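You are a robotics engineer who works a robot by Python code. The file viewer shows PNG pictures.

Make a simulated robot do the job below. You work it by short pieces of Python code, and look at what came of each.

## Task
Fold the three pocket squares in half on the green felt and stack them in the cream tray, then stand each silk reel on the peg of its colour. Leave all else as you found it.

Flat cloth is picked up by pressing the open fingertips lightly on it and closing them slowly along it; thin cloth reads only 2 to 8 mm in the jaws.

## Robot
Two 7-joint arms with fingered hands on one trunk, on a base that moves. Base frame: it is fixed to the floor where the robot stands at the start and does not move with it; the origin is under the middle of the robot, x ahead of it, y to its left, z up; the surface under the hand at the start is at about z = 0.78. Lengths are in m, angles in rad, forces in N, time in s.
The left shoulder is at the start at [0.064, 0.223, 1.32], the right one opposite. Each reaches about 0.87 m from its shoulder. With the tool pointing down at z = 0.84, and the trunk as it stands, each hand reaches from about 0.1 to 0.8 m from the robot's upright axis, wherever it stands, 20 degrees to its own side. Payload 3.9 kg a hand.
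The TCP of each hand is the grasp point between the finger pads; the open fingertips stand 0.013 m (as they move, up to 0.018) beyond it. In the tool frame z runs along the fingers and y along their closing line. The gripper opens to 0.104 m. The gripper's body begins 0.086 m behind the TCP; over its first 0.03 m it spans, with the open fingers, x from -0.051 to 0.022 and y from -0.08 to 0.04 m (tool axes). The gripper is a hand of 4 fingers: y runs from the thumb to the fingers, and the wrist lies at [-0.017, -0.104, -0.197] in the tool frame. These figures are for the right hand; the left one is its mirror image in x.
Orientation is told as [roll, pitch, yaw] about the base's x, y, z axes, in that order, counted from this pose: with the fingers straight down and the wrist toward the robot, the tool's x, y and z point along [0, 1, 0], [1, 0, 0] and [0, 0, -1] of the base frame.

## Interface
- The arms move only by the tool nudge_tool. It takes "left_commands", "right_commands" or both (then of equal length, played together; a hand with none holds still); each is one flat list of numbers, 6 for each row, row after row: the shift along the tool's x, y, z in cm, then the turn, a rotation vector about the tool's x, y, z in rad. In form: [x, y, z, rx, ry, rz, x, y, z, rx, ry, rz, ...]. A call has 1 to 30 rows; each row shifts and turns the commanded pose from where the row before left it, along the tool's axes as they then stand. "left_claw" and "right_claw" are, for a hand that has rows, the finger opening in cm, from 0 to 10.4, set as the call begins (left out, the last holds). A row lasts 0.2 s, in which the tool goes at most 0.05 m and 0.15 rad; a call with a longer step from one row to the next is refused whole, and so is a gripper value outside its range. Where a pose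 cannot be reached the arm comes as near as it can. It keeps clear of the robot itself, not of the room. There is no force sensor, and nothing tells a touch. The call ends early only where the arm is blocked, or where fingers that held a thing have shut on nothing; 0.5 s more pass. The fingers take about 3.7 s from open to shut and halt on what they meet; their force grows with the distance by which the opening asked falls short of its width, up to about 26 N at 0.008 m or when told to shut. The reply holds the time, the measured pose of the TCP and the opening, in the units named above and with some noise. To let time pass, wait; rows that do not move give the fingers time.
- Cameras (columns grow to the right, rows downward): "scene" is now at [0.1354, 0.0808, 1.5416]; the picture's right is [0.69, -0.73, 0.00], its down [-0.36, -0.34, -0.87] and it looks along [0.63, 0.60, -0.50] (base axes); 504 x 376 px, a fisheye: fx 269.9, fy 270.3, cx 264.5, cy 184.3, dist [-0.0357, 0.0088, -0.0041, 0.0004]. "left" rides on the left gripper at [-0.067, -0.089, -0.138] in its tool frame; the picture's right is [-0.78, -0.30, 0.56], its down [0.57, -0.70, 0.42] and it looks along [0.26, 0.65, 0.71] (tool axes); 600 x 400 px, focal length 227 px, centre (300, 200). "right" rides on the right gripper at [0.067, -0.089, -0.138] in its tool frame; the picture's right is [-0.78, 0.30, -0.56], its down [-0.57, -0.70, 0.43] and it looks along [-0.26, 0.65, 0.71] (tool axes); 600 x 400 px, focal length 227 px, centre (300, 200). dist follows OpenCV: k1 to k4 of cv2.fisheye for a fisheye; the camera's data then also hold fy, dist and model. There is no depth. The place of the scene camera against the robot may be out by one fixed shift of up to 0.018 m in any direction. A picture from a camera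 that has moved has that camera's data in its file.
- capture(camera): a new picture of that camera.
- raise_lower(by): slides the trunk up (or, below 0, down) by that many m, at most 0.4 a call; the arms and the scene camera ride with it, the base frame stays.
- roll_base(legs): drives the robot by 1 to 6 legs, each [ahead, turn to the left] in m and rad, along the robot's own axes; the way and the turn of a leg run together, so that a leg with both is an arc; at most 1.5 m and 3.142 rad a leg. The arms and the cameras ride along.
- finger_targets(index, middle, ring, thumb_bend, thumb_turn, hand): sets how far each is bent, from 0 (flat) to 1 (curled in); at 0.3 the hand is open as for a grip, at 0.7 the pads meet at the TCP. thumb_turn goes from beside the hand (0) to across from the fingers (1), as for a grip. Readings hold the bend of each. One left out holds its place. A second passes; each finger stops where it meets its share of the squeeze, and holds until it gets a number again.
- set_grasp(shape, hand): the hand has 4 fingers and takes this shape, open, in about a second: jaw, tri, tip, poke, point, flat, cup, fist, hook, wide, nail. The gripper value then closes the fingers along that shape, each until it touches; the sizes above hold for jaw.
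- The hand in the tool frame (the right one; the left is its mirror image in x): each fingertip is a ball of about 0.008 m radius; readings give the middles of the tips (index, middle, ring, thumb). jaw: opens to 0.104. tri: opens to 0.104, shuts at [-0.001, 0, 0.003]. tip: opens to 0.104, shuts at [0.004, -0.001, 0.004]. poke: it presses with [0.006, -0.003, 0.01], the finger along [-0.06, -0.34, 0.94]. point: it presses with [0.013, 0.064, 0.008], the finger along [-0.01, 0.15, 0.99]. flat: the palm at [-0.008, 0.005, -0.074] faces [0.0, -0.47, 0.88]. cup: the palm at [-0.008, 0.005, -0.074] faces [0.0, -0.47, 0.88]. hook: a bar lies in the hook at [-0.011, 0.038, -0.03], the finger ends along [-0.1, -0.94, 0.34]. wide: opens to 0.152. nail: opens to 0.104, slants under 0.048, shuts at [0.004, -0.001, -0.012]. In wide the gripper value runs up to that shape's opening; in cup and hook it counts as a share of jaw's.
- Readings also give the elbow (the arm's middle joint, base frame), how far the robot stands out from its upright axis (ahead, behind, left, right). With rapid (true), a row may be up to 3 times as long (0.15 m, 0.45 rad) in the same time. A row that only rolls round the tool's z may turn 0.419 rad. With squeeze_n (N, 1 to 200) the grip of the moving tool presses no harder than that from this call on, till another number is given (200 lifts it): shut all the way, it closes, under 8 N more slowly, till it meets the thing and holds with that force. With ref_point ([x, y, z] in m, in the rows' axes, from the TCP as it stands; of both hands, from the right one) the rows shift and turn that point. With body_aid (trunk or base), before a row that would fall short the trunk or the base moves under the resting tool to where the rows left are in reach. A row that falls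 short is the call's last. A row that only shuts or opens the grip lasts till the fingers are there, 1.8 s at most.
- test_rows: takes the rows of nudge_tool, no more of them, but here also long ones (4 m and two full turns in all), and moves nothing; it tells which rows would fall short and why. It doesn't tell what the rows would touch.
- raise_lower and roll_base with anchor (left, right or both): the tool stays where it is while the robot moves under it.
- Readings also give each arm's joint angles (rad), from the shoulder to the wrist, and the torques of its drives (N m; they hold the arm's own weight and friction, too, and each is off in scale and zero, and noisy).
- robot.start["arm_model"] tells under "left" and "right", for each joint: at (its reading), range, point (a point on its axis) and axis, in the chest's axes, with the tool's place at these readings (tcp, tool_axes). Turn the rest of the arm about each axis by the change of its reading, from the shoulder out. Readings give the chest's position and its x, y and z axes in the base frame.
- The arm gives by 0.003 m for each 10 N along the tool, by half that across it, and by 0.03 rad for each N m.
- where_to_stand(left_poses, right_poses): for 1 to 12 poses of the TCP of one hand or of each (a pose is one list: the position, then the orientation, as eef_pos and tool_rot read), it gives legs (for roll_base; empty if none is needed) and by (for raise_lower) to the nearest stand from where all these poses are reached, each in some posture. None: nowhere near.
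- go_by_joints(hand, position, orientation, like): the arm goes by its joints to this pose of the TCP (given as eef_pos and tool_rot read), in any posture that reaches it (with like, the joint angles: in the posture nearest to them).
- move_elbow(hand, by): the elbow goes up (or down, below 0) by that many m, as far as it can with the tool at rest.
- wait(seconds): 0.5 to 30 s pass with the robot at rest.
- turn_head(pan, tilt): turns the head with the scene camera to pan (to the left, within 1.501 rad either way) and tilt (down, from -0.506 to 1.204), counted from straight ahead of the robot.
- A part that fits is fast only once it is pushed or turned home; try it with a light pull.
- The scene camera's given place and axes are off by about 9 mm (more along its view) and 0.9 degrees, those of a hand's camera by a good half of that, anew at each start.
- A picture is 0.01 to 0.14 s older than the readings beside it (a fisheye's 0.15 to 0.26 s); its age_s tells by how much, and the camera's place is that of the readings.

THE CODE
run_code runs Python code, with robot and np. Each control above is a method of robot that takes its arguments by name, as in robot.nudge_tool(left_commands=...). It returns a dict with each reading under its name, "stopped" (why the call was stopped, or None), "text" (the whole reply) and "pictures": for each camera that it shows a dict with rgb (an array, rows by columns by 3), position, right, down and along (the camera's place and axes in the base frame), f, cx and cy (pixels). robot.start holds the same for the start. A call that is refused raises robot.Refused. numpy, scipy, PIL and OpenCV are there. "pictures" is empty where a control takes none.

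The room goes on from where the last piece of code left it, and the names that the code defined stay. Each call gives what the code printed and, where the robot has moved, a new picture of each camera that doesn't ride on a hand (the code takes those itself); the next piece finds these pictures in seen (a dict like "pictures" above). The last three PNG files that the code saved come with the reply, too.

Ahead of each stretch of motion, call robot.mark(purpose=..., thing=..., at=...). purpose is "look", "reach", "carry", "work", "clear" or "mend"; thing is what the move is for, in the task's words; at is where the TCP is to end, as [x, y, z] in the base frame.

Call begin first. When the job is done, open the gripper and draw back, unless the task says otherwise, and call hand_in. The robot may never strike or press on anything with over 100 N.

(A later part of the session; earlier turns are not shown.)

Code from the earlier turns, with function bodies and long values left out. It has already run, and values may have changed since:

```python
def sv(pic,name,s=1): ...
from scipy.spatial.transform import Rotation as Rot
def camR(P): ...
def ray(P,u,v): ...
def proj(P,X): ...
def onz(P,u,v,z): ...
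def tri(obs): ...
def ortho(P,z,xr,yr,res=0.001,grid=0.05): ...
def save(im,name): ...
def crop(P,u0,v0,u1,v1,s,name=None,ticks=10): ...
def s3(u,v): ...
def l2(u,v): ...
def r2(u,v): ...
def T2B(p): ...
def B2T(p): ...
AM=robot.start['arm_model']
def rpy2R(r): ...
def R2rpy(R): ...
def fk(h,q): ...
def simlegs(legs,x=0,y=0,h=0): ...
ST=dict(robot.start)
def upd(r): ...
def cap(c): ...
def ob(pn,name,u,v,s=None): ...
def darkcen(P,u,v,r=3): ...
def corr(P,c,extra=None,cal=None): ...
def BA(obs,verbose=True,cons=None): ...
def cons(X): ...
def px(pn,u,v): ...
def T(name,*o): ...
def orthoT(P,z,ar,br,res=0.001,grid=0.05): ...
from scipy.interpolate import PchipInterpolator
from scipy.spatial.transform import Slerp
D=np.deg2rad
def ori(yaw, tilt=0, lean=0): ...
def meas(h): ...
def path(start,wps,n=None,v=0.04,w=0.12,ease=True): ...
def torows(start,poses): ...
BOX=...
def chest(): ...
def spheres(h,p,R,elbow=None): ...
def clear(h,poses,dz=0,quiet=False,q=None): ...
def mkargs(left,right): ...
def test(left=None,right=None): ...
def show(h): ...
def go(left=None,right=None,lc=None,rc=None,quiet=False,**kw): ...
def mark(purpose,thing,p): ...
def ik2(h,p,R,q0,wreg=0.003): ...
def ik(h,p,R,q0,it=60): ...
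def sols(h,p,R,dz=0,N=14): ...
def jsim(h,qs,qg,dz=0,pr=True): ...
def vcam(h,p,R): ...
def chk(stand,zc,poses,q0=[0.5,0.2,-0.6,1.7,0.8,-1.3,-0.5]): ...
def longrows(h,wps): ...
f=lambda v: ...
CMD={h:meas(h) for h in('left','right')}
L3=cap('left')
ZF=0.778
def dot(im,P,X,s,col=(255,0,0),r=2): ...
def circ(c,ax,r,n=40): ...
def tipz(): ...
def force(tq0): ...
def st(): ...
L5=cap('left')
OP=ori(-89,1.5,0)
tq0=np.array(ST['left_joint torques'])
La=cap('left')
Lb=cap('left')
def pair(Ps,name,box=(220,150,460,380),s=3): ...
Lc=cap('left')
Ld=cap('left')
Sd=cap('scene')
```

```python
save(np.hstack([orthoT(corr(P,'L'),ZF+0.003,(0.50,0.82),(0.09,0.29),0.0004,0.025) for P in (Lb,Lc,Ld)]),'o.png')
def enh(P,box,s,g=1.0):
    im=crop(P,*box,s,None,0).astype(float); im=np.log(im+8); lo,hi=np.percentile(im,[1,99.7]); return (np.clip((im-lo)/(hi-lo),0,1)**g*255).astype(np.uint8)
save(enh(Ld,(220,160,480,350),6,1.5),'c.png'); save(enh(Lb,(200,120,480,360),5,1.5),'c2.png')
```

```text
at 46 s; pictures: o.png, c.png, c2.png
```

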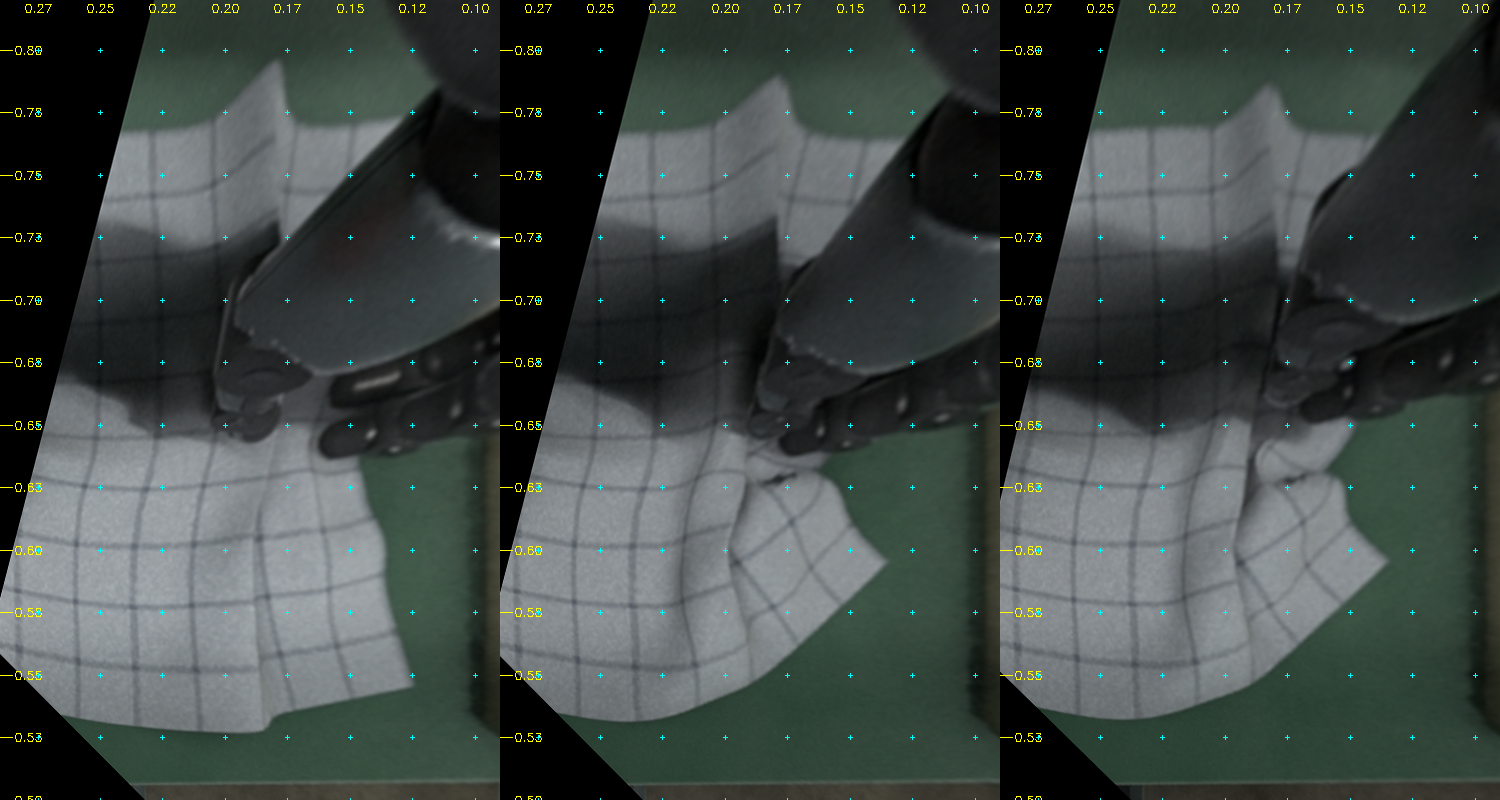

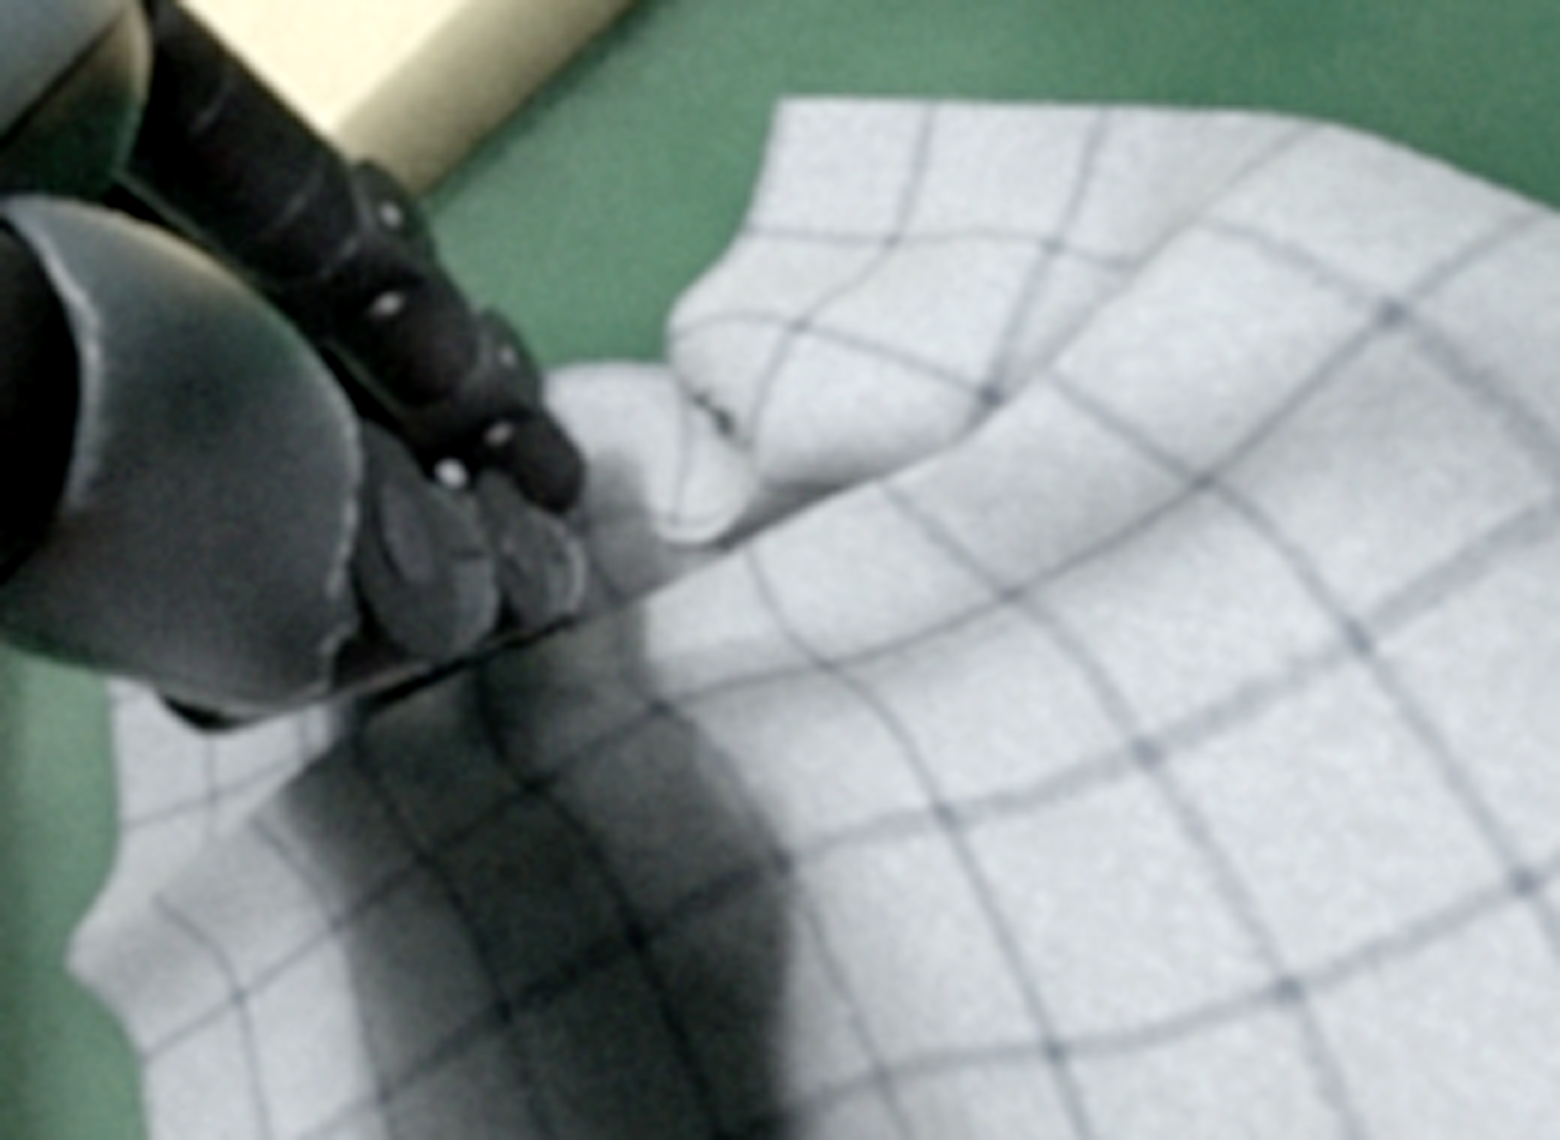

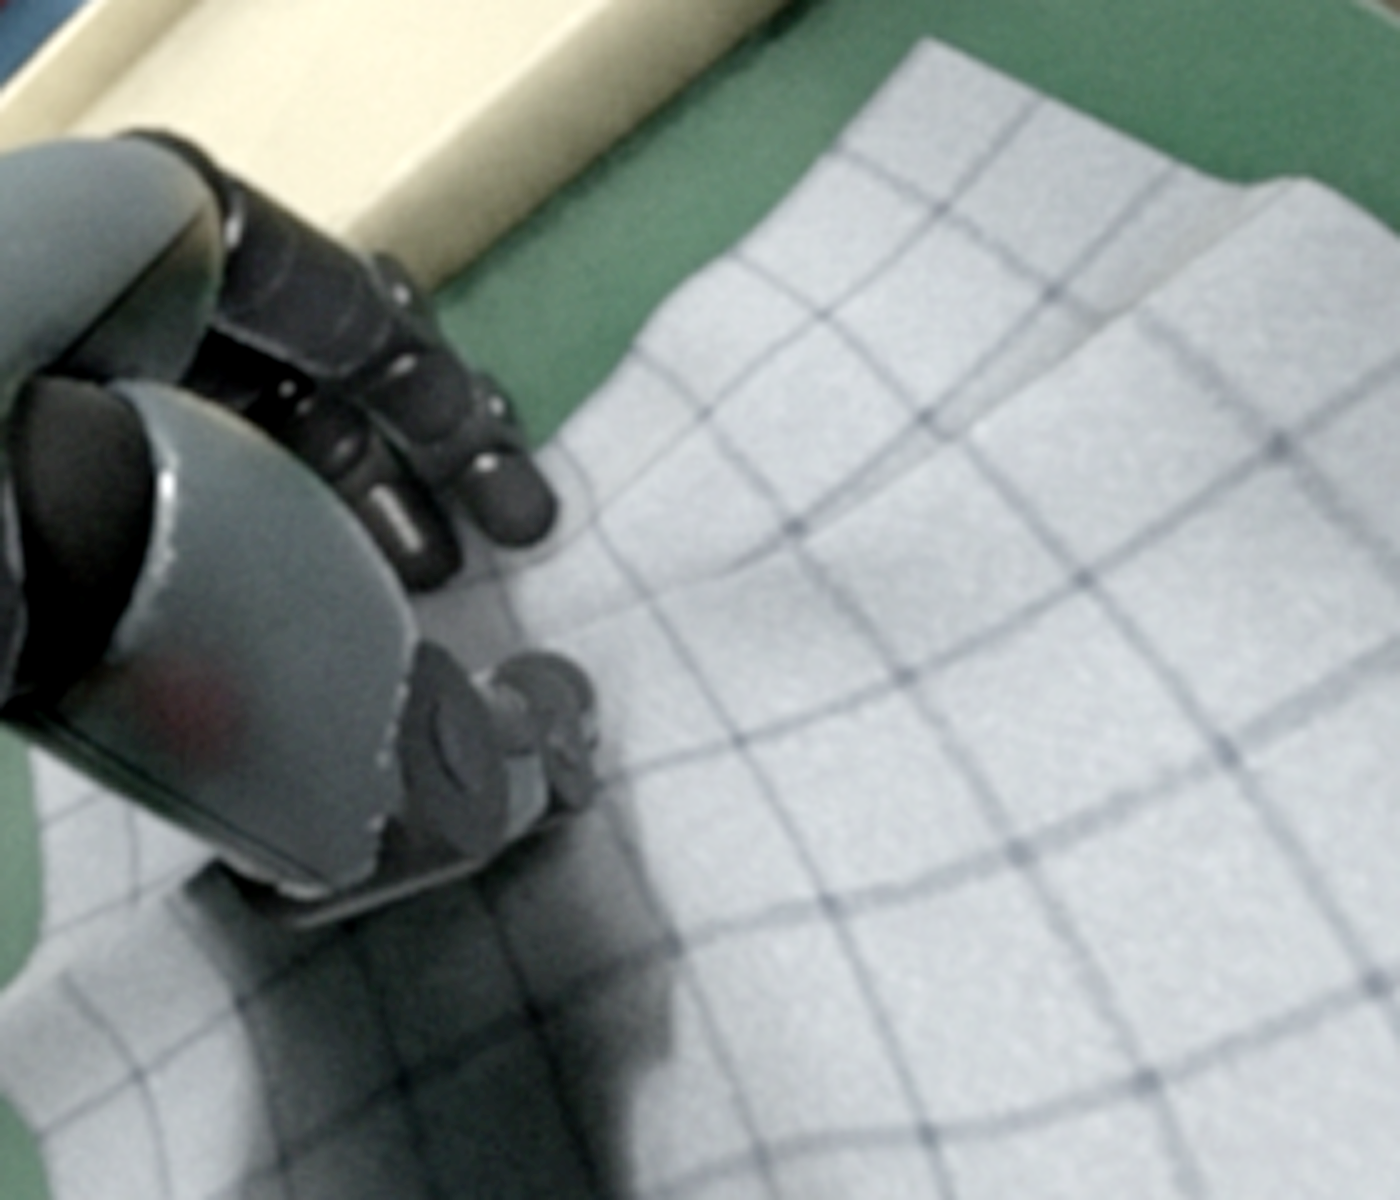

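```python
cp,cR=chest(); qs=np.array(ST['right_joint angles']); lo,hi=np.array(AM['right']['range']).T
for tgt,o in (([0.50,-0.10,0.93],(0,0,0)),([0.48,-0.05,0.95],(20,0,0)),([0.48,-0.05,0.95],(45,0,0)),([0.5,-0.2,0.95],(45,0,0))):
    print('==',tgt,o)
    for q0 in ([0.9,1.9,-1.4,1.9,0.3,-0.4,1.3],[0.4,1.5,-0.7,2.0,0.8,-0.9,0.8],[0.,1.1,0.,2.1,1.2,-1.3,0.4],[0.9,1.9,-1.4,1.9,-0.5,0.4,1.8]):
        qg,e=ik2('right',cR.T@(np.array(tgt)-cp),cR.T@ori(*o),np.array(q0),0.001); print(qg.round(2),round(e,4),(cp+cR@fk('right',qg)[2][3]).round(2),end=' '); jsim('right',qs,qg,pr=False)
```

```text
== [0.5, -0.1, 0.93] (0, 0, 0)
[ 0.91  2.56 -1.7   2.38 -1.1   0.23  2.79] 0.0488 [ 0.18 -0.12  1.32] right dev 0.063 amax 0.581 zmin 0.896 (0.056, np.float64(0.65), 'tip', 'btable')
[ 0.91  2.56 -1.7   2.38 -1.1   0.23  2.79] 0.0488 [ 0.18 -0.12  1.32] right dev 0.062 amax 0.581 zmin 0.896 (0.056, np.float64(0.65), 'tip', 'btable')
[-1.14  0.96  0.95  2.5   1.43 -1.    0.1 ] 0.0585 [ 0.08 -0.13  1.12] right dev 0.345 amax 0.819 zmin 0.910 (-0.029, np.float64(0.5), 'palm', 'shelf')
[ 0.92  2.56 -1.7   2.38 -1.1   0.24  2.79] 0.0488 [ 0.18 -0.12  1.32] right dev 0.063 amax 0.581 zmin 0.896 (0.056, np.float64(0.65), 'tip', 'btable')
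== [0.48, -0.05, 0.95] (20, 0, 0)
[ 1.06  2.56 -1.75  2.43 -0.91  0.45  2.36] 0.065 [ 0.16 -0.12  1.3 ] right dev 0.065 amax 0.585 zmin 0.909 (0.059, np.float64(0.6), 'tip', 'btable')
[ 0.64  2.56 -1.19  2.5   2.85 -0.36 -1.03] 0.0789 [ 0.21 -0.11  1.35] right dev 0.276 amax 0.707 zmin 0.905 (-0.012, np.float64(0.3), 'tip', 'bshelf')
[-1.14  0.97  1.09  2.5   1.82 -1.11 -0.3 ] 0.0726 [ 0.08 -0.14  1.12] right dev 0.355 amax 0.834 zmin 0.910 (-0.034, np.float64(0.4), 'palm', 'shelf')
[ 1.06  2.56 -1.75  2.43 -0.91  0.45  2.36] 0.065 [ 0.16 -0.12  1.3 ] right dev 0.065 amax 0.585 zmin 0.909 (0.059, np.float64(0.6), 'tip', 'btable')
== [0.48, -0.05, 0.95] (45, 0, 0)
[ 1.06  2.56 -1.78  2.35 -0.58  0.73  1.65] 0.0409 [ 0.16 -0.12  1.3 ] right dev 0.054 amax 0.570 zmin 0.910 (0.056, np.float64(0.55), 'tip', 'btable')
[ 0.92  2.56 -1.32  2.5   2.67 -0.69 -1.17] 0.046 [ 0.18 -0.12  1.33] right dev 0.296 amax 0.712 zmin 0.910 (-0.014, np.float64(0.4), 'thumbbase', 'bcloth')
[-1.14  1.01  1.12  2.5   2.01 -1.2  -0.7 ] 0.0341 [ 0.09 -0.14  1.13] right dev 0.368 amax 0.839 zmin 0.910 (-0.033, np.float64(0.6), 'palm', 'shelf')
[ 1.06  2.56 -1.78  2.35 -0.58  0.73  1.65] 0.0409 [ 0.16 -0.12  1.3 ] right dev 0.054 amax 0.570 zmin 0.910 (0.056, np.float64(0.55), 'tip', 'btable')
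== [0.5, -0.2, 0.95] (45, 0, 0)
[ 0.78  2.52 -1.7   1.99 -0.15  0.93  1.16] 0.0001 [ 0.19 -0.12  1.33] right dev 0.026 amax 0.539 zmin 0.910 (0.063, np.float64(0.5), 'tip', 'btable')
[ 1.21  2.56 -1.62  2.11  2.59 -1.   -1.36] 0.0001 [ 0.16 -0.13  1.29] right dev 0.297 amax 0.687 zmin 0.910 (-0.025, np.float64(0.4), 'tip', 'bshelf')
[-0.69  0.86  1.03  2.15  1.81 -1.65 -0.84] 0.0 [ 0.14 -0.14  1.03] right dev 0.459 amax 0.884 zmin 0.910 (-0.039, np.float64(0.65), 'wrist', 'bcloth')
[ 0.94  2.52 -1.79  1.96 -0.27  0.95  1.25] 0.0001 [ 0.18 -0.13  1.31] right dev 0.028 amax 0.542 zmin 0.910 (0.063, np.float64(0.5), 'tip', 'btable')
at 46 s; pictures: none, as the robot has not moved
```

```python
mark('mend','grey pocket square',[0.666,0.168,0.79])
OP=ori(-89,1.5,0)
pl=path(CMD['left'],[([0.662,0.194,0.812],ori(-89,6,0)),([0.666,0.196,0.799],OP)],n=7)
clear('left',pl); go(pl,lc=4.4); st()
go(path(CMD['left'],[([0.666,0.196,0.7912],OP)],n=2)); st(); print('   F',force(tq0))
Le=cap('left')
pl=path(CMD['left'],[([0.666,0.170,0.7893],ori(-89,1.5,0.5))],n=9,ease=False)
go(pl,lc=9.5); st(); print('   F',force(tq0))
Lf=cap('left'); sv(Lf,'l1.png',2)
save(np.hstack([orthoT(corr(P,'L'),ZF+0.001,(0.50,0.82),(0.08,0.30),0.0004,0.025) for P in (Le,Lf)]),'o.png')
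```

```text
left clear (0.015, 4, 'wrist', 'shelf') ik err 0.0000 q [ 0.57  0.3  -0.87  1.85  0.89 -1.29 -0.4 ] elbow [0.47  0.576 0.922]
left t 48.0 pos [0.666  0.197  0.7979] err [ 0.      0.001  -0.0011] rot [0.002 0.005 0.003] w 0.0432 tq [12.71, -3.3, 4.29, 6.05, -0.67, 0.69, 0.09]
   tips [[-0.0102, 0.0303, 0.0043], [0.0105, 0.029, 0.0041], [0.0004, -0.0315, 0.0035]] z [0.7932 0.7941 0.7981 0.7945] bend [0.53, 0.53, 0.53, 0.54, 1.0]
left t 49.0 pos [0.6665 0.1962 0.7921] err [0.0005 0.0002 0.0009] rot [-0.004 -0.     0.002] w 0.0434 tq [10.88, -1.86, 3.13, 4.89, -0.38, 0.15, 0.1]
   tips [[-0.0093, 0.0298, 0.0041], [0.0105, 0.029, 0.0041], [0.0004, -0.0315, 0.0035]] z [0.7879 0.7884 0.7923 0.7885] bend [0.53, 0.53, 0.53, 0.54, 1.0]
   F [-0.5463 -0.2982  4.3312]
left t 51.2 pos [0.6654 0.1714 0.7913] err [-0.0006  0.0014  0.002 ] rot [-0.005 -0.003  0.003] w 0.0916 tq [10.66, -3.46, 2.5, 5.17, -0.31, 0.71, 0.06]
   tips [[-0.0107, 0.05, 0.0066], [0.0104, 0.055, 0.0045], [0.0005, -0.0552, 0.0022]] z [0.7852 0.7878 0.792  0.7883] bend [0.35, 0.34, 0.34, 0.37, 0.98]
   F [-0.7662  3.715   5.8213]
at 51 s; pictures: scene, l1.png, o.png
```

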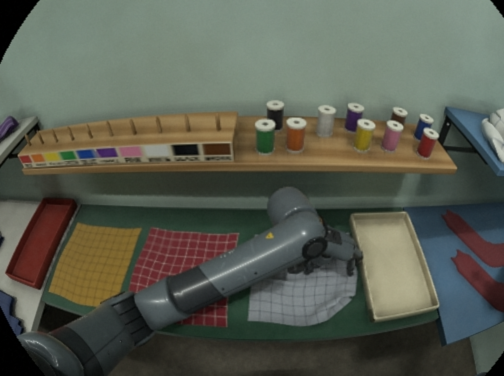

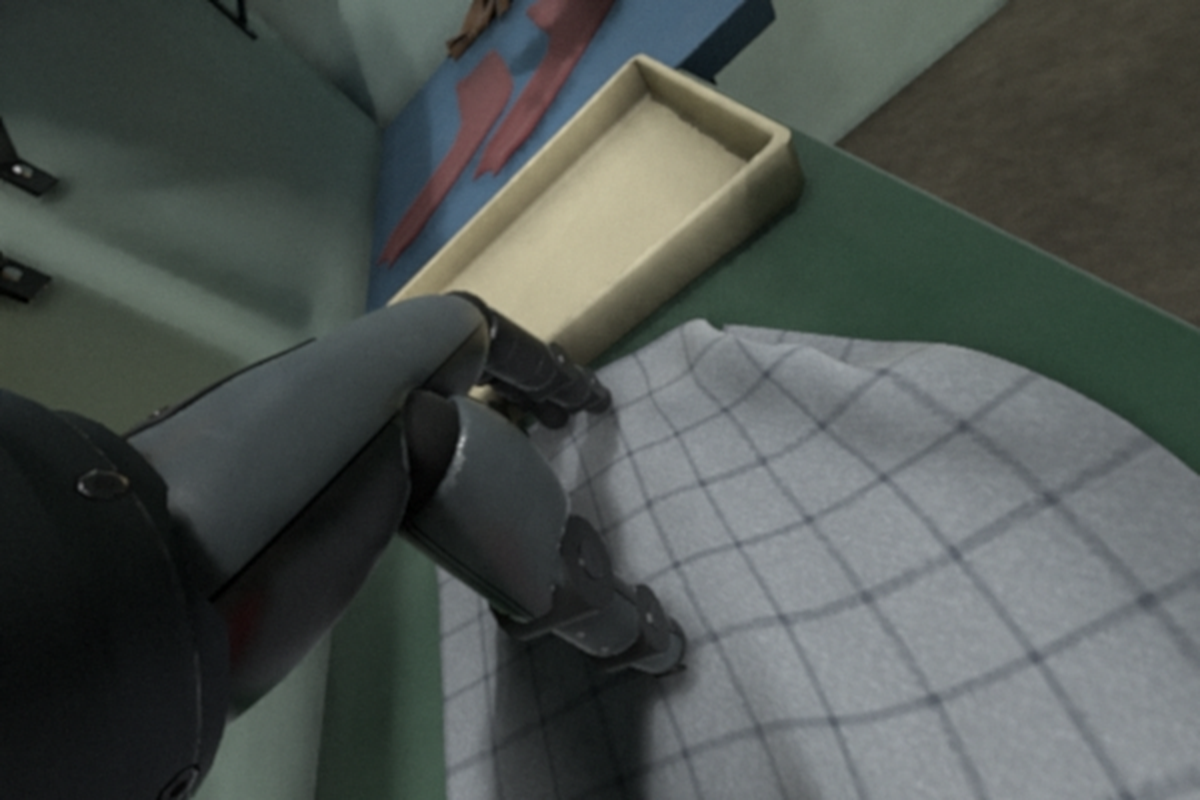

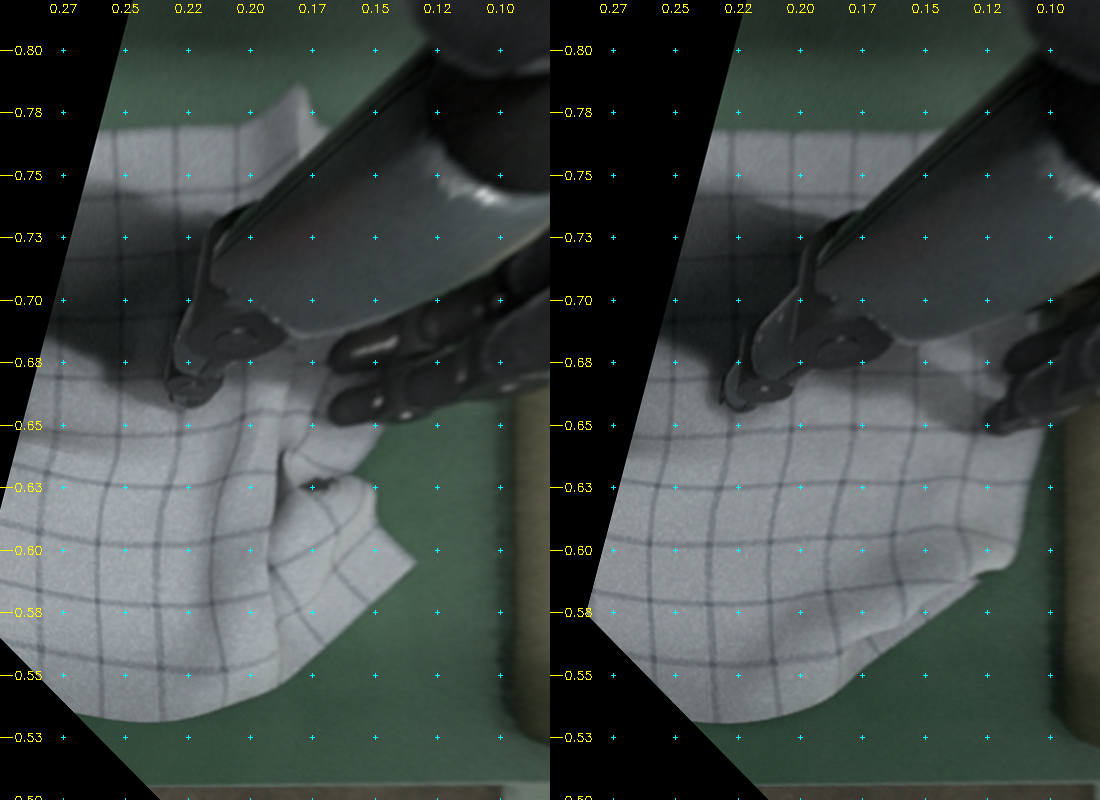

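```python
BOX['wtable']=([.25,.935,.7],[.87,2,.785]); BOX['brk1']=([.75,-.035,.95],[.87,.0,1.05]); BOX['brk2']=([.75,.83,.95],[.87,.875,1.05])
def arm_spheres(h,q,cp,cR):
    p,R,P,A=fk(h,q); p=cp+cR@p;R=cR@R;P=cp+P@cR.T;A=A@cR.T; m=1 if h=='right' else -1
    S=spheres(h,p,R)
    S+= [(p+R@np.array([-0.033*m,-0.035,-0.112]),.02,'palm3'),(p+R@np.array([-0.033*m,0.025,-0.03]),.012,'ring'),(p+R@np.array([0.01*m,0.025,-0.03]),.012,'index')]
    W=P[5]; ax=A[5]; H=W+ax*0.055
    S.append((H,.04,'housing'))
    for t in np.linspace(.15,1,7): S.append((H+(P[3]-H)*t,.038+.015*t,'fore'))
    return S
def both(pl,pr,cp,hd,ql,qr,quiet=False,trace=False):
    cR=Rot.from_euler('z',hd).as_matrix(); cp=np.array(cp,float); W={'env':(9,),'pair':(9,),'ik':(0,),'marg':(9,),'swmin':(9,),'swmax':(0,)}; Q={'left':np.array(ql),'right':np.array(qr)}
    for i in range(len(pl if pl is not None else pr)):
        S={}
        for h,ps in(('left',pl),('right',pr)):
            if ps is not None:
                Q[h],e=ik(h,cR.T@(ps[i][0]-cp),cR.T@ps[i][1],Q[h]); W['ik']=max(W['ik'],(round(float(e),4),i,h))
            lo,hi=np.array(AM[h]['range']).T; mg=np.minimum(Q[h]-lo,hi-Q[h]); W['marg']=min(W['marg'],(round(float(mg.min()),2),i,h,int(mg.argmin())+1))
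            P=fk(h,Q[h])[2]; d=round(float(np.linalg.norm(P[5]-P[1])),3); W['swmin']=min(W['swmin'],(d,i,h)); W['swmax']=max(W['swmax'],(d,i,h))
            S[h]=arm_spheres(h,Q[h],cp,cR)
            for c,r,n in S[h]:
                for bn,(l,u) in BOX.items():
                    d=np.linalg.norm(np.maximum(0,np.maximum(np.array(l)-c,c-np.array(u))))-r
                    if d<W['env'][0]: W['env']=(round(float(d),3),i,h,n,bn)
        for c,r,n in S['left']:
            for c2,r2,n2 in S['right']:
                d=np.linalg.norm(c-c2)-r-r2
                if d<W['pair'][0]: W['pair']=(round(float(d),3),i,n,n2)
        if trace: print(i,Q['left'].round(2),Q['right'].round(2))
    if not quiet: print(W,'\n   ql',Q['left'].round(2),'qr',Q['right'].round(2))
    return Q['left'],Q['right']
def path2(sl,sr,wps,n=None,v=0.04,w=0.12,ease=True):
    # wps: list of (left pose, right pose); one common time base
    PL=np.array([sl[0]]+[np.array(a[0],float) for a,b in wps]); PR=np.array([sr[0]]+[np.array(b[0],float) for a,b in wps])
    RL=Rot.from_matrix(np.array([sl[1]]+[a[1] for a,b in wps])); RR_=Rot.from_matrix(np.array([sr[1]]+[b[1] for a,b in wps]))
    seg=np.max([np.linalg.norm(np.diff(P,axis=0),axis=1)/v for P in(PL,PR)]+[(R[:-1].inv()*R[1:]).magnitude()/w for R in(RL,RR_)],0)+1e-6
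    s=np.r_[0,np.cumsum(seg)]
    if n is None: n=max(1,int(np.ceil(s[-1]))+(2 if ease and s[-1]>2 else 0))
    while True:
        wv=np.ones(n)
        if ease and n>=5: wv[0]=wv[-1]=0.35; wv[1]=wv[-2]=0.75
        t=np.clip(np.cumsum(wv)/wv.sum()*s[-1],0,s[-1])
        a=list(zip(PchipInterpolator(s,PL)(t),Slerp(s,RL)(t).as_matrix())); b=list(zip(PchipInterpolator(s,PR)(t),Slerp(s,RR_)(t).as_matrix()))
        rw=np.vstack([torows(sl,a),torows(sr,b)])
        if np.linalg.norm(rw[:,:3],axis=1).max()<4.95 and np.linalg.norm(rw[:,3:],axis=1).max()<0.148: return a,b
        n+=1
def pairpose(c,psi,d,ol,orr):
    u=np.array([-np.sin(D(psi)),np.cos(D(psi)),0]); c=np.array(c,float)
    return (c+d*u,ori(*ol)),(c-d*u,ori(*orr))
cp0,_=chest(); ql0=np.array(ST['left_joint angles']); qr0=np.array(ST['right_joint angles'])
p1=path(CMD['left'],[([0.662,0.172,0.803],ori(-89,6,0)),([0.645,0.23,0.835],ori(-65,6,0)),([0.645,0.30,0.84],ori(-40,3,0))])
print('liftoff'); ql1,_=both(p1,None,cp0,0,ql0,qr0)
for zc in (1.29,1.32):
    print('=====',zc); cp=[cp0[0],cp0[1],zc]
    sr=(CMD['right'][0]+[0,0,zc-cp0[2]],CMD['right'][1]); d=0.097
    g=pairpose([.648,.235,.80],0,d,(-8,0,0),(5,0,0))
    a,b=path2(p1[-1],sr,[(([.645,.32,.84],ori(-25)),([.58,-.10,.90],ori(-40))),(([.648,.335,.83],ori(-10)),([.635,.09,.85],ori(-8))),g])
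    print('approach'); ql2,qr2=both(a,b,cp,0,ik('left',p1[-1][0]-cp,p1[-1][1],ql1)[0],qr0)
    w=[pairpose([.665,.235,.91],0,d,(-8,0,0),(5,0,0)),pairpose([.56,.235,.80],0,d,(-8,0,0),(5,0,0))]
    a,b=path2(*g,w); print('fold'); ql3,qr3=both(a,b,cp,0,ql2,qr2)
    for hd in (0,-20,-30):
        w2=[pairpose([.63,.225,.92],-15,d,(-20,5,0),(-10,0,0)),pairpose([.645,.15,.925],-65,d,(-55,35,0),(-55,10,0)),pairpose([.667,.062,.912],-90,d,(-65,40,0),(-70,12,0)),pairpose([.667,-.05,.805],-90,d,(-65,35,0),(-70,12,0))]
        a,b=path2(*w[-1],w2); print('carry',hd); both(a,b,cp,D(hd),ql3,qr3)
```

```text
liftoff
{'env': (0.023, 0, 'left', 'wrist', 'shelf'), 'pair': (0.407, 1, 'kn', 'cam'), 'ik': (0.0, 9, 'left'), 'marg': (0.14, 0, 'right', 2), 'swmin': (0.334, 9, 'left'), 'swmax': (0.473, 0, 'left')} 
   ql [ 0.16  0.37 -0.81  2.28  0.16 -1.43  0.31] qr [ 1.15  2.43 -1.79  1.81 -1.72  0.59 -2.24]
===== 1.29
approach
{'env': (0.074, 2, 'right', 'kn', 'bshelf'), 'pair': (0.036, 16, 'cam', 'cam'), 'ik': (0.01, 16, 'right'), 'marg': (0.03, 14, 'right', 5), 'swmin': (0.304, 9, 'right'), 'swmax': (0.428, 16, 'left')} 
   ql [-0.12  0.21 -0.82  1.8  -0.38 -1.07  0.78] qr [ 0.36  1.09 -1.    1.98 -2.83  0.9  -1.99]
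fold
{'env': (0.03, 3, 'left', 'palm2', 'shelf'), 'pair': (0.037, 6, 'cam', 'cam'), 'ik': (0.038, 8, 'right'), 'marg': (0.03, 6, 'right', 5), 'swmin': (0.316, 5, 'right'), 'swmax': (0.416, 0, 'left')} 
   ql [-0.34  0.31 -0.94  1.96 -0.56 -1.05  0.88] qr [-0.58  0.43 -0.19  2.15 -2.83  0.85 -2.97]
carry 0
{'env': (-0.014, 16, 'left', 'kn', 'brk1'), 'pair': (-0.021, 14, 'wrist', 'cam'), 'ik': (0.1104, 19, 'left'), 'marg': (0.03, 0, 'right', 5), 'swmin': (0.256, 9, 'right'), 'swmax': (0.636, 19, 'left')} 
   ql [ 1.08 -0.37 -2.4   0.24  0.08 -0.31  1.59] qr [ 1.15  1.23 -2.1   2.07 -2.74  1.33 -0.18]
carry -20
{'env': (-0.014, 16, 'left', 'kn', 'brk1'), 'pair': (-0.021, 14, 'wrist', 'cam'), 'ik': (0.0128, 0, 'right'), 'marg': (0.03, 0, 'right', 5), 'swmin': (0.29, 3, 'left'), 'swmax': (0.612, 19, 'left')} 
   ql [ 0.7  -0.14 -1.09  0.6  -0.7  -0.51  0.97] qr [ 1.4   0.77 -2.16  1.85 -2.57  1.24 -0.29]
carry -30
{'env': (-0.014, 16, 'left', 'kn', 'brk1'), 'pair': (-0.021, 14, 'wrist', 'cam'), 'ik': (0.0012, 0, 'right'), 'marg': (0.03, 0, 'right', 5), 'swmin': (0.265, 3, 'left'), 'swmax': (0.58, 19, 'left')} 
   ql [ 0.54  0.07 -0.96  0.91 -0.67 -0.62  0.85] qr [ 1.46  0.57 -2.15  1.72 -2.51  1.18 -0.38]
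===== 1.32
approach
{'env': (0.069, 3, 'right', 'kn', 'bshelf'), 'pair': (0.036, 17, 'cam', 'cam'), 'ik': (0.0233, 17, 'right'), 'marg': (0.03, 11, 'right', 5), 'swmin': (0.325, 8, 'right'), 'swmax': (0.449, 17, 'left')} 
   ql [-0.14  0.18 -0.8   1.7  -0.42 -0.98  0.79] qr [ 0.2   0.97 -0.84  1.89 -2.83  0.85 -2.15]
fold
{'env': (0.03, 3, 'left', 'palm2', 'shelf'), 'pair': (0.036, 0, 'cam', 'cam'), 'ik': (0.0428, 8, 'right'), 'marg': (0.03, 0, 'right', 5), 'swmin': (0.337, 5, 'right'), 'swmax': (0.437, 0, 'left')} 
   ql [-0.36  0.27 -0.91  1.85 -0.59 -0.96  0.89] qr [-0.56  0.42 -0.22  2.06 -2.83  0.77 -2.97]
carry 0
{'env': (-0.014, 16, 'left', 'kn', 'brk1'), 'pair': (-0.021, 14, 'wrist', 'cam'), 'ik': (0.1506, 19, 'left'), 'marg': (0.03, 0, 'right', 5), 'swmin': (0.281, 8, 'right'), 'swmax': (0.635, 19, 'left')} 
   ql [ 1.08 -0.37 -2.54  0.29  0.05 -0.34  1.74] qr [ 1.15  1.1  -2.17  1.96 -2.74  1.29 -0.09]
carry -20
{'env': (-0.014, 16, 'left', 'kn', 'brk1'), 'pair': (-0.021, 14, 'wrist', 'cam'), 'ik': (0.0271, 0, 'right'), 'marg': (0.03, 0, 'right', 5), 'swmin': (0.311, 3, 'left'), 'swmax': (0.629, 19, 'left')} 
   ql [ 0.79 -0.23 -1.23  0.3  -0.86 -0.4   1.35] qr [ 1.35  0.7  -2.19  1.76 -2.59  1.21 -0.26]
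carry -30
{'env': (-0.014, 16, 'left', 'kn', 'brk1'), 'pair': (-0.021, 14, 'wrist', 'cam'), 'ik': (0.0073, 0, 'right'), 'marg': (0.03, 0, 'right', 5), 'swmin': (0.288, 3, 'left'), 'swmax': (0.598, 19, 'left')} 
   ql [ 0.56  0.01 -0.95  0.73 -0.82 -0.54  1.01] qr [ 1.41  0.5  -2.17  1.63 -2.53  1.15 -0.35]
at 51 s; pictures: none, as the robot has not moved
```

```python
BOX['brk1']=([.75,-.035,.99],[.87,.0,1.05]); BOX['brk2']=([.75,.83,.99],[.87,.875,1.05])
X,e=tri([(corr(L3,'L'),*((np.array([107,183])+.5)/2-.5)),(corr(L5,'L'),0,0)]) if False else (None,None)
cL3=corr(L3,'L')
for n,uv,z in (('brk top front',(112,190),1.046),):
    print(n,B2T(onz(cL3,uv[0]/2,uv[1]/2,z)))
o,d_=ray(cL3,212/2,368/2); o=B2T(o);d_=B2T(d_); print('brk bottom on wall',o+d_*(0.864-o[0])/d_[0])
o,d_=ray(cL3,203/2,280/2); o=B2T(o);d_=B2T(d_); print('bbrk bottom on wall',o+d_*(0.864-o[0])/d_[0])
OF=lambda t=46,l=5: ori(-90,t,0)@Rot.from_rotvec([D(l),0,0]).as_matrix()
ON=lambda t=-1,l=0: ori(90,t,l)
R=OF(); tips=np.array([[-0.0093,0.0298,0.0041],[0.0105,0.029,0.0041],[0.0004,-0.0315,0.0035]]); print(tips@R.T)
pr=path(CMD['right'],[([0.48,-0.31,0.895],ori(-120)),([0.47,-0.24,0.88],ori(-180)),([0.52,-0.12,0.87],ori(-235)),([0.56,0.02,0.86],ori(-270))],n=29); print(len(pr))
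pr2=path(pr[-1],[([0.56,0.20,0.83],ON()),([0.557,0.237,0.80],ON())])
pl=path(CMD['left'],[([0.662,0.172,0.803],ori(-89,8,0)),([0.70,0.21,0.83],OF(30,2)),([0.745,0.237,0.82],OF())],n=len(pr))
ql1,qr1=both(pl,pr,cp0,0,ql0,qr0); test(pl,pr)
ql2,qr2=both(None,pr2,cp0,0,ql1,qr1)
def seq(b): return [(([.752,b,.80],OF()),([.557,b,.80],ON())),(([.752,b,.895],OF()),([.557,b,.895],ON())),(([.752,b-.11,.80],OF()),([.557,b-.11,.80],ON())),(([.756,min(b-.13,.16),.905],OF()),([.561,min(b-.13,.16),.905],ON())),(([.76,.06,.90],OF()),([.565,.06,.90],ON())),(([.76,-.05,.805],OF()),([.565,-.05,.805],ON()))]
for b in (0.237,0.52):
    a,c=path2(pl[-1],pr2[-1],seq(b)); print(b); both(a,c,cp0,0,ql1,qr2)
    wl=pl[::4]+[pl[-1]]*3+[x[0] for x in seq(b)]; wr=pr[::4]+[pr[-1],pr2[2],pr2[-1]]+[x[1] for x in seq(b)]
    print(robot.test_rows(left_commands=longrows('left',wl),right_commands=longrows('right',wr))['text'].split('fingertips')[0])
```

```text
brk top front [ 0.8023 -0.1026  1.046 ]
brk bottom on wall [ 0.864  -0.0341  0.9567]
bbrk bottom on wall [ 0.864  -0.1248  0.9858]
[[-0.0017 -0.0293 -0.0113]
 [ 0.0121 -0.0285  0.003 ]
 [ 0.0008  0.0317 -0.0002]]
29
{'env': (-0.007, 22, 'right', 'housing', 'bshelf'), 'pair': (0.158, 28, 'kn', 'ring'), 'ik': (0.0, 28, 'right'), 'marg': (0.15, 0, 'right', 2), 'swmin': (0.337, 28, 'right'), 'swmax': (0.481, 0, 'left')} 
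   ql [ 0.46  0.45 -1.05  1.95  0.08 -0.93 -0.41] qr [ 0.99  1.96 -1.64  2.11 -0.69  0.84  1.32]
every row is in reach
left fingertips at the last pose, as now bent (base frame): [[0.673, 0.361, 0.804], [0.688, 0.37, 0.821], [0.701, 0.372, 0.839], [0.645, 0.472, 0.82]]
right fingertips at the last pose, as now bent (base frame): [[0.51, 0.214, 0.857], [0.532, 0.221, 0.856], [0.555, 0.227, 0.86], [0.551, 0.102, 0.859]]
{'env': (0.043, 0, 'right', 'wrist', 'bshelf'), 'pair': (0.013, 7, 'cam', 'kn'), 'ik': (0.0, 7, 'right'), 'marg': (0.31, 2, 'right', 4), 'swmin': (0.302, 3, 'right'), 'swmax': (0.414, 7, 'left')} 
   ql [ 0.46  0.45 -1.05  1.95  0.08 -0.93 -0.41] qr [ 1.16  1.3  -1.7   2.11 -1.3   0.49  2.26]
0.237
{'env': (0.01, 15, 'right', 'housing', 'bshelf'), 'pair': (0.013, 4, 'housing', 'palm2'), 'ik': (0.0003, 16, 'left'), 'marg': (0.06, 17, 'left', 2), 'swmin': (0.284, 3, 'right'), 'swmax': (0.617, 17, 'left')} 
   ql [ 1.26 -0.34 -1.61  0.76  0.32 -0.66  0.26] qr [ 0.98  1.87 -1.79  1.88 -0.57  0.88  1.06]
left hand would fall short: row 17 (row 17: the arm would meet the robot's body; short by 0.018 m and 0.0 rad; the last pose is in reach with the trunk moved by -0.1 m; with body_aid the robot looks for a place from which the rows are in reach)
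left 
0.52
{'env': (0.011, 29, 'left', 'kn', 'brk1'), 'pair': (0.009, 9, 'housing', 'palm2'), 'ik': (0.0003, 3, 'right'), 'marg': (0.06, 34, 'left', 2), 'swmin': (0.283, 24, 'right'), 'swmax': (0.617, 34, 'left')} 
   ql [ 1.27 -0.34 -1.62  0.76  0.33 -0.65  0.27] qr [ 1.06  1.87 -1.88  1.88 -0.57  0.88  1.05]
left hand would fall short: row 17 (row 17: the arm would meet the robot's body; short by 0.021 m and 0.0 rad; the last pose is in reach with the trunk moved by -0.1 m; with body_aid the robot looks for a place from which the rows are in reach)
left
at 51 s; pictures: scene
```

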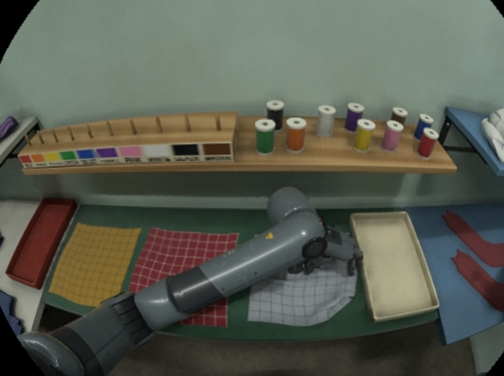

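```python
BOX['brk1']=([.76,-.045,1.0],[.87,-.02,1.05]); BOX['brk1b']=([.82,-.045,.95],[.87,-.02,1.05]); BOX['brk2']=([.76,.855,1.0],[.87,.885,1.05])
_as=arm_spheres
def arm_spheres(h,q,cp,cR):
    p,R,P,A=fk(h,q); p=cp+cR@p;R=cR@R;P=cp+P@cR.T;A=A@cR.T; m=1 if h=='right' else -1
    S=spheres(h,p,R)
    S+= [(p+R@np.array([-0.033*m,-0.035,-0.112]),.02,'palm3'),(p+R@np.array([-0.033*m,0.025,-0.03]),.012,'ring'),(p+R@np.array([0.01*m,0.025,-0.03]),.012,'index')]
    W=P[5]; H=W-m*A[5]*0.055
    S.append((H,.04,'housing'))
    for t in np.linspace(.15,1,7): S.append((H+(P[3]-H)*t,.038+.015*t,'fore'))
    return S
OF=lambda t=46,l=-5: ori(-90,t,0)@Rot.from_rotvec([D(l),0,0]).as_matrix()
print(tips@OF().T)
pl=path(CMD['left'],[([0.662,0.172,0.803],ori(-89,8,0)),([0.70,0.21,0.83],OF(30,-2)),([0.745,0.237,0.82],OF())],n=len(pr))
ql1,qr1=both(pl,pr,cp0,0,ql0,qr0); ql2,qr2=both(None,pr2,cp0,0,ql1,qr1)
def rel(ps,hd,dz=0):
    Rz=Rot.from_euler('z',-D(hd)).as_matrix(); c=np.array([cp0[0],cp0[1],0])
    return [(c+Rz@(np.array(p,float)-c)-[0,0,dz],Rz@R) for p,R in ps]
for hd,dz in ((-8,0),(-14,0),(-12,0.04)):
  for b in (0.237,0.52):
    a,c=path2(pl[-1],pr2[-1],seq(b)); print('==',hd,dz,b); both(a,c,cp0+[0,0,dz],D(hd),ql1,qr2)
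    wl=pl[::4]+[pl[-1]]*3+rel([x[0] for x in seq(b)],hd,dz); wr=pr[::4]+[pr[-1],pr2[2],pr2[-1]]+rel([x[1] for x in seq(b)],hd,dz)
    print(robot.test_rows(left_commands=longrows('left',wl),right_commands=longrows('right',wr))['text'].split('fingertips')[0][:300])
```

```text
[[-0.0054 -0.03   -0.0077]
 [ 0.0084 -0.0292  0.0065]
 [ 0.0048  0.0311 -0.004 ]]
{'env': (0.015, 21, 'right', 'wrist', 'bshelf'), 'pair': (0.168, 28, 'kn', 'ring'), 'ik': (0.0, 28, 'right'), 'marg': (0.15, 0, 'right', 2), 'swmin': (0.337, 28, 'right'), 'swmax': (0.481, 0, 'left')} 
   ql [ 0.4   0.51 -0.98  1.98  0.26 -0.74 -0.59] qr [ 0.99  1.96 -1.64  2.11 -0.69  0.84  1.32]
{'env': (0.043, 0, 'right', 'wrist', 'bshelf'), 'pair': (0.038, 7, 'cam', 'kn'), 'ik': (0.0, 7, 'right'), 'marg': (0.31, 2, 'right', 4), 'swmin': (0.302, 3, 'right'), 'swmax': (0.415, 7, 'left')} 
   ql [ 0.4   0.51 -0.98  1.98  0.26 -0.74 -0.59] qr [ 1.16  1.3  -1.7   2.11 -1.3   0.49  2.26]
== -8 0 0.237
{'env': (0.015, 11, 'left', 'flange', 'shelf'), 'pair': (0.033, 1, 'housing', 'kn'), 'ik': (0.0, 17, 'right'), 'marg': (0.27, 17, 'left', 2), 'swmin': (0.315, 3, 'right'), 'swmax': (0.577, 17, 'left')} 
   ql [ 0.84 -0.13 -1.16  1.06 -0.03 -0.64 -0.09] qr [ 0.99  1.67 -1.66  1.79 -0.68  0.94  1.19]
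every row is in reach
left 
== -8 0 0.52
{'env': (0.015, 27, 'left', 'flange', 'shelf'), 'pair': (0.033, 23, 'housing', 'kn'), 'ik': (0.0003, 13, 'left'), 'marg': (0.19, 12, 'left', 4), 'swmin': (0.312, 25, 'right'), 'swmax': (0.577, 34, 'left')} 
   ql [ 0.84 -0.13 -1.16  1.06 -0.03 -0.64 -0.1 ] qr [ 1.14  1.67 -1.84  1.79 -0.64  0.92  1.16]
every row is in reach
left 
== -14 0 0.237
{'env': (0.015, 11, 'left', 'flange', 'shelf'), 'pair': (0.033, 1, 'housing', 'kn'), 'ik': (0.0001, 0, 'right'), 'marg': (0.23, 3, 'left', 4), 'swmin': (0.339, 3, 'right'), 'swmax': (0.556, 17, 'left')} 
   ql [ 0.72 -0.05 -1.04  1.19 -0.09 -0.71 -0.16] qr [ 1.02  1.51 -1.59  1.71 -0.76  1.    1.27]
every row is in reach
left 
== -14 0 0.52
{'env': (0.015, 27, 'left', 'flange', 'shelf'), 'pair': (0.034, 9, 'housing', 'kn'), 'ik': (0.0003, 0, 'right'), 'marg': (0.14, 12, 'left', 1), 'swmin': (0.336, 25, 'right'), 'swmax': (0.556, 34, 'left')} 
   ql [ 0.8   0.01 -1.14  1.2  -0.06 -0.7  -0.03] qr [ 1.2   1.51 -1.82  1.72 -0.67  0.95  1.21]
every row is in reach
left 
== -12 0.04 0.237
{'env': (0.015, 11, 'left', 'flange', 'shelf'), 'pair': (0.033, 1, 'housing', 'kn'), 'ik': (0.0001, 0, 'right'), 'marg': (0.28, 17, 'left', 2), 'swmin': (0.343, 3, 'right'), 'swmax': (0.579, 17, 'left')} 
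   ql [ 0.72 -0.12 -1.08  1.01 -0.16 -0.58 -0.09] qr [ 0.92  1.48 -1.59  1.66 -0.74  0.93  1.2 ]
every row is in reach
left 
== -12 0.04 0.52
{'env': (0.015, 27, 'left', 'flange', 'shelf'), 'pair': (0.033, 20, 'housing', 'kn'), 'ik': (0.0003, 0, 'right'), 'marg': (0.29, 34, 'left', 2), 'swmin': (0.338, 25, 'right'), 'swmax': (0.579, 34, 'left')} 
   ql [ 0.73 -0.11 -1.1   1.01 -0.16 -0.58 -0.07] qr [ 1.1   1.49 -1.81  1.68 -0.65  0.89  1.14]
every row is in reach
left
at 51 s; pictures: scene
```

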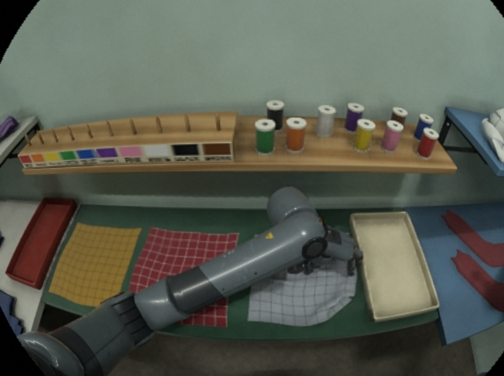

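```python
OF=lambda t=46,l=-7.5: ori(-90,t,0)@Rot.from_rotvec([D(l),0,0]).as_matrix()
mark('reach','grey pocket square',[0.745,0.237,0.83])
lo_=path(CMD['left'],[([0.662,0.171,0.804],ori(-89,7,0))],n=2)
pr=path(CMD['right'],[([0.465,-0.31,0.87],ori(-120)),([0.45,-0.23,0.855],ori(-180)),([0.505,-0.10,0.85],ori(-235)),([0.57,0.08,0.85],ori(-270))],n=29)
pl=path(lo_[-1],[([0.675,0.20,0.83],OF(22,-2)),([0.735,0.315,0.835],OF())],n=len(pr))
both(pl,pr,cp0,0,ql0,qr0)
go(lo_)
t=robot.test_rows(**mkargs(pl,pr))['text']; print(t.split('fingertips')[0])
if 'every row' in t:
    go(pl,pr,lc=4.4,rc=4.4)
    print(ST['left_joint angles'],ST['right_joint angles'],ST['chest position'])
    Lg=cap('left');Rg=cap('right'); sv(Lg,'l1.png',2); sv(Rg,'r1.png',2)
```

```text
{'env': (0.028, 0, 'left', 'wrist', 'shelf'), 'pair': (0.176, 28, 'kn', 'kn'), 'ik': (0.0, 28, 'right'), 'marg': (0.15, 0, 'right', 2), 'swmin': (0.323, 28, 'right'), 'swmax': (0.459, 0, 'left')} 
   ql [ 0.29  0.76 -0.85  2.17  0.5  -0.65 -0.73] qr [ 1.1   1.82 -1.7   2.15 -0.8   0.72  1.53]
left t 52.3 pos [0.6622 0.171  0.8028] err [ 0.0002 -0.     -0.0012] rot [-0.001 -0.    -0.001] w 0.0932 tq [11.63, -3.07, 4.5, 6.32, -0.89, 0.75, 0.07]
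every row is in reach
left 
left t 58.6 pos [0.7347 0.3156 0.8338] err [-0.0003  0.0006 -0.0012] rot [0.002 0.001 0.005] w 0.0432 tq [9.55, 1.35, 5.18, 6.56, -1.18, 1.01, 0.19]
right t 58.6 pos [0.5694 0.08   0.8498] err [-0.0006 -0.     -0.0002] rot [ 0.003  0.002 -0.001] w 0.0436 tq [8.48, 6.48, 6.48, 0.31, 1.1, 0.07, -0.09]
[0.286, 0.764, -0.846, 2.173, 0.496, -0.658, -0.733] [1.107, 1.817, -1.709, 2.154, -0.812, 0.723, 1.538] [0.1338, 0.3513, 1.1488]
at 59 s; pictures: scene, l1.png, r1.png
```

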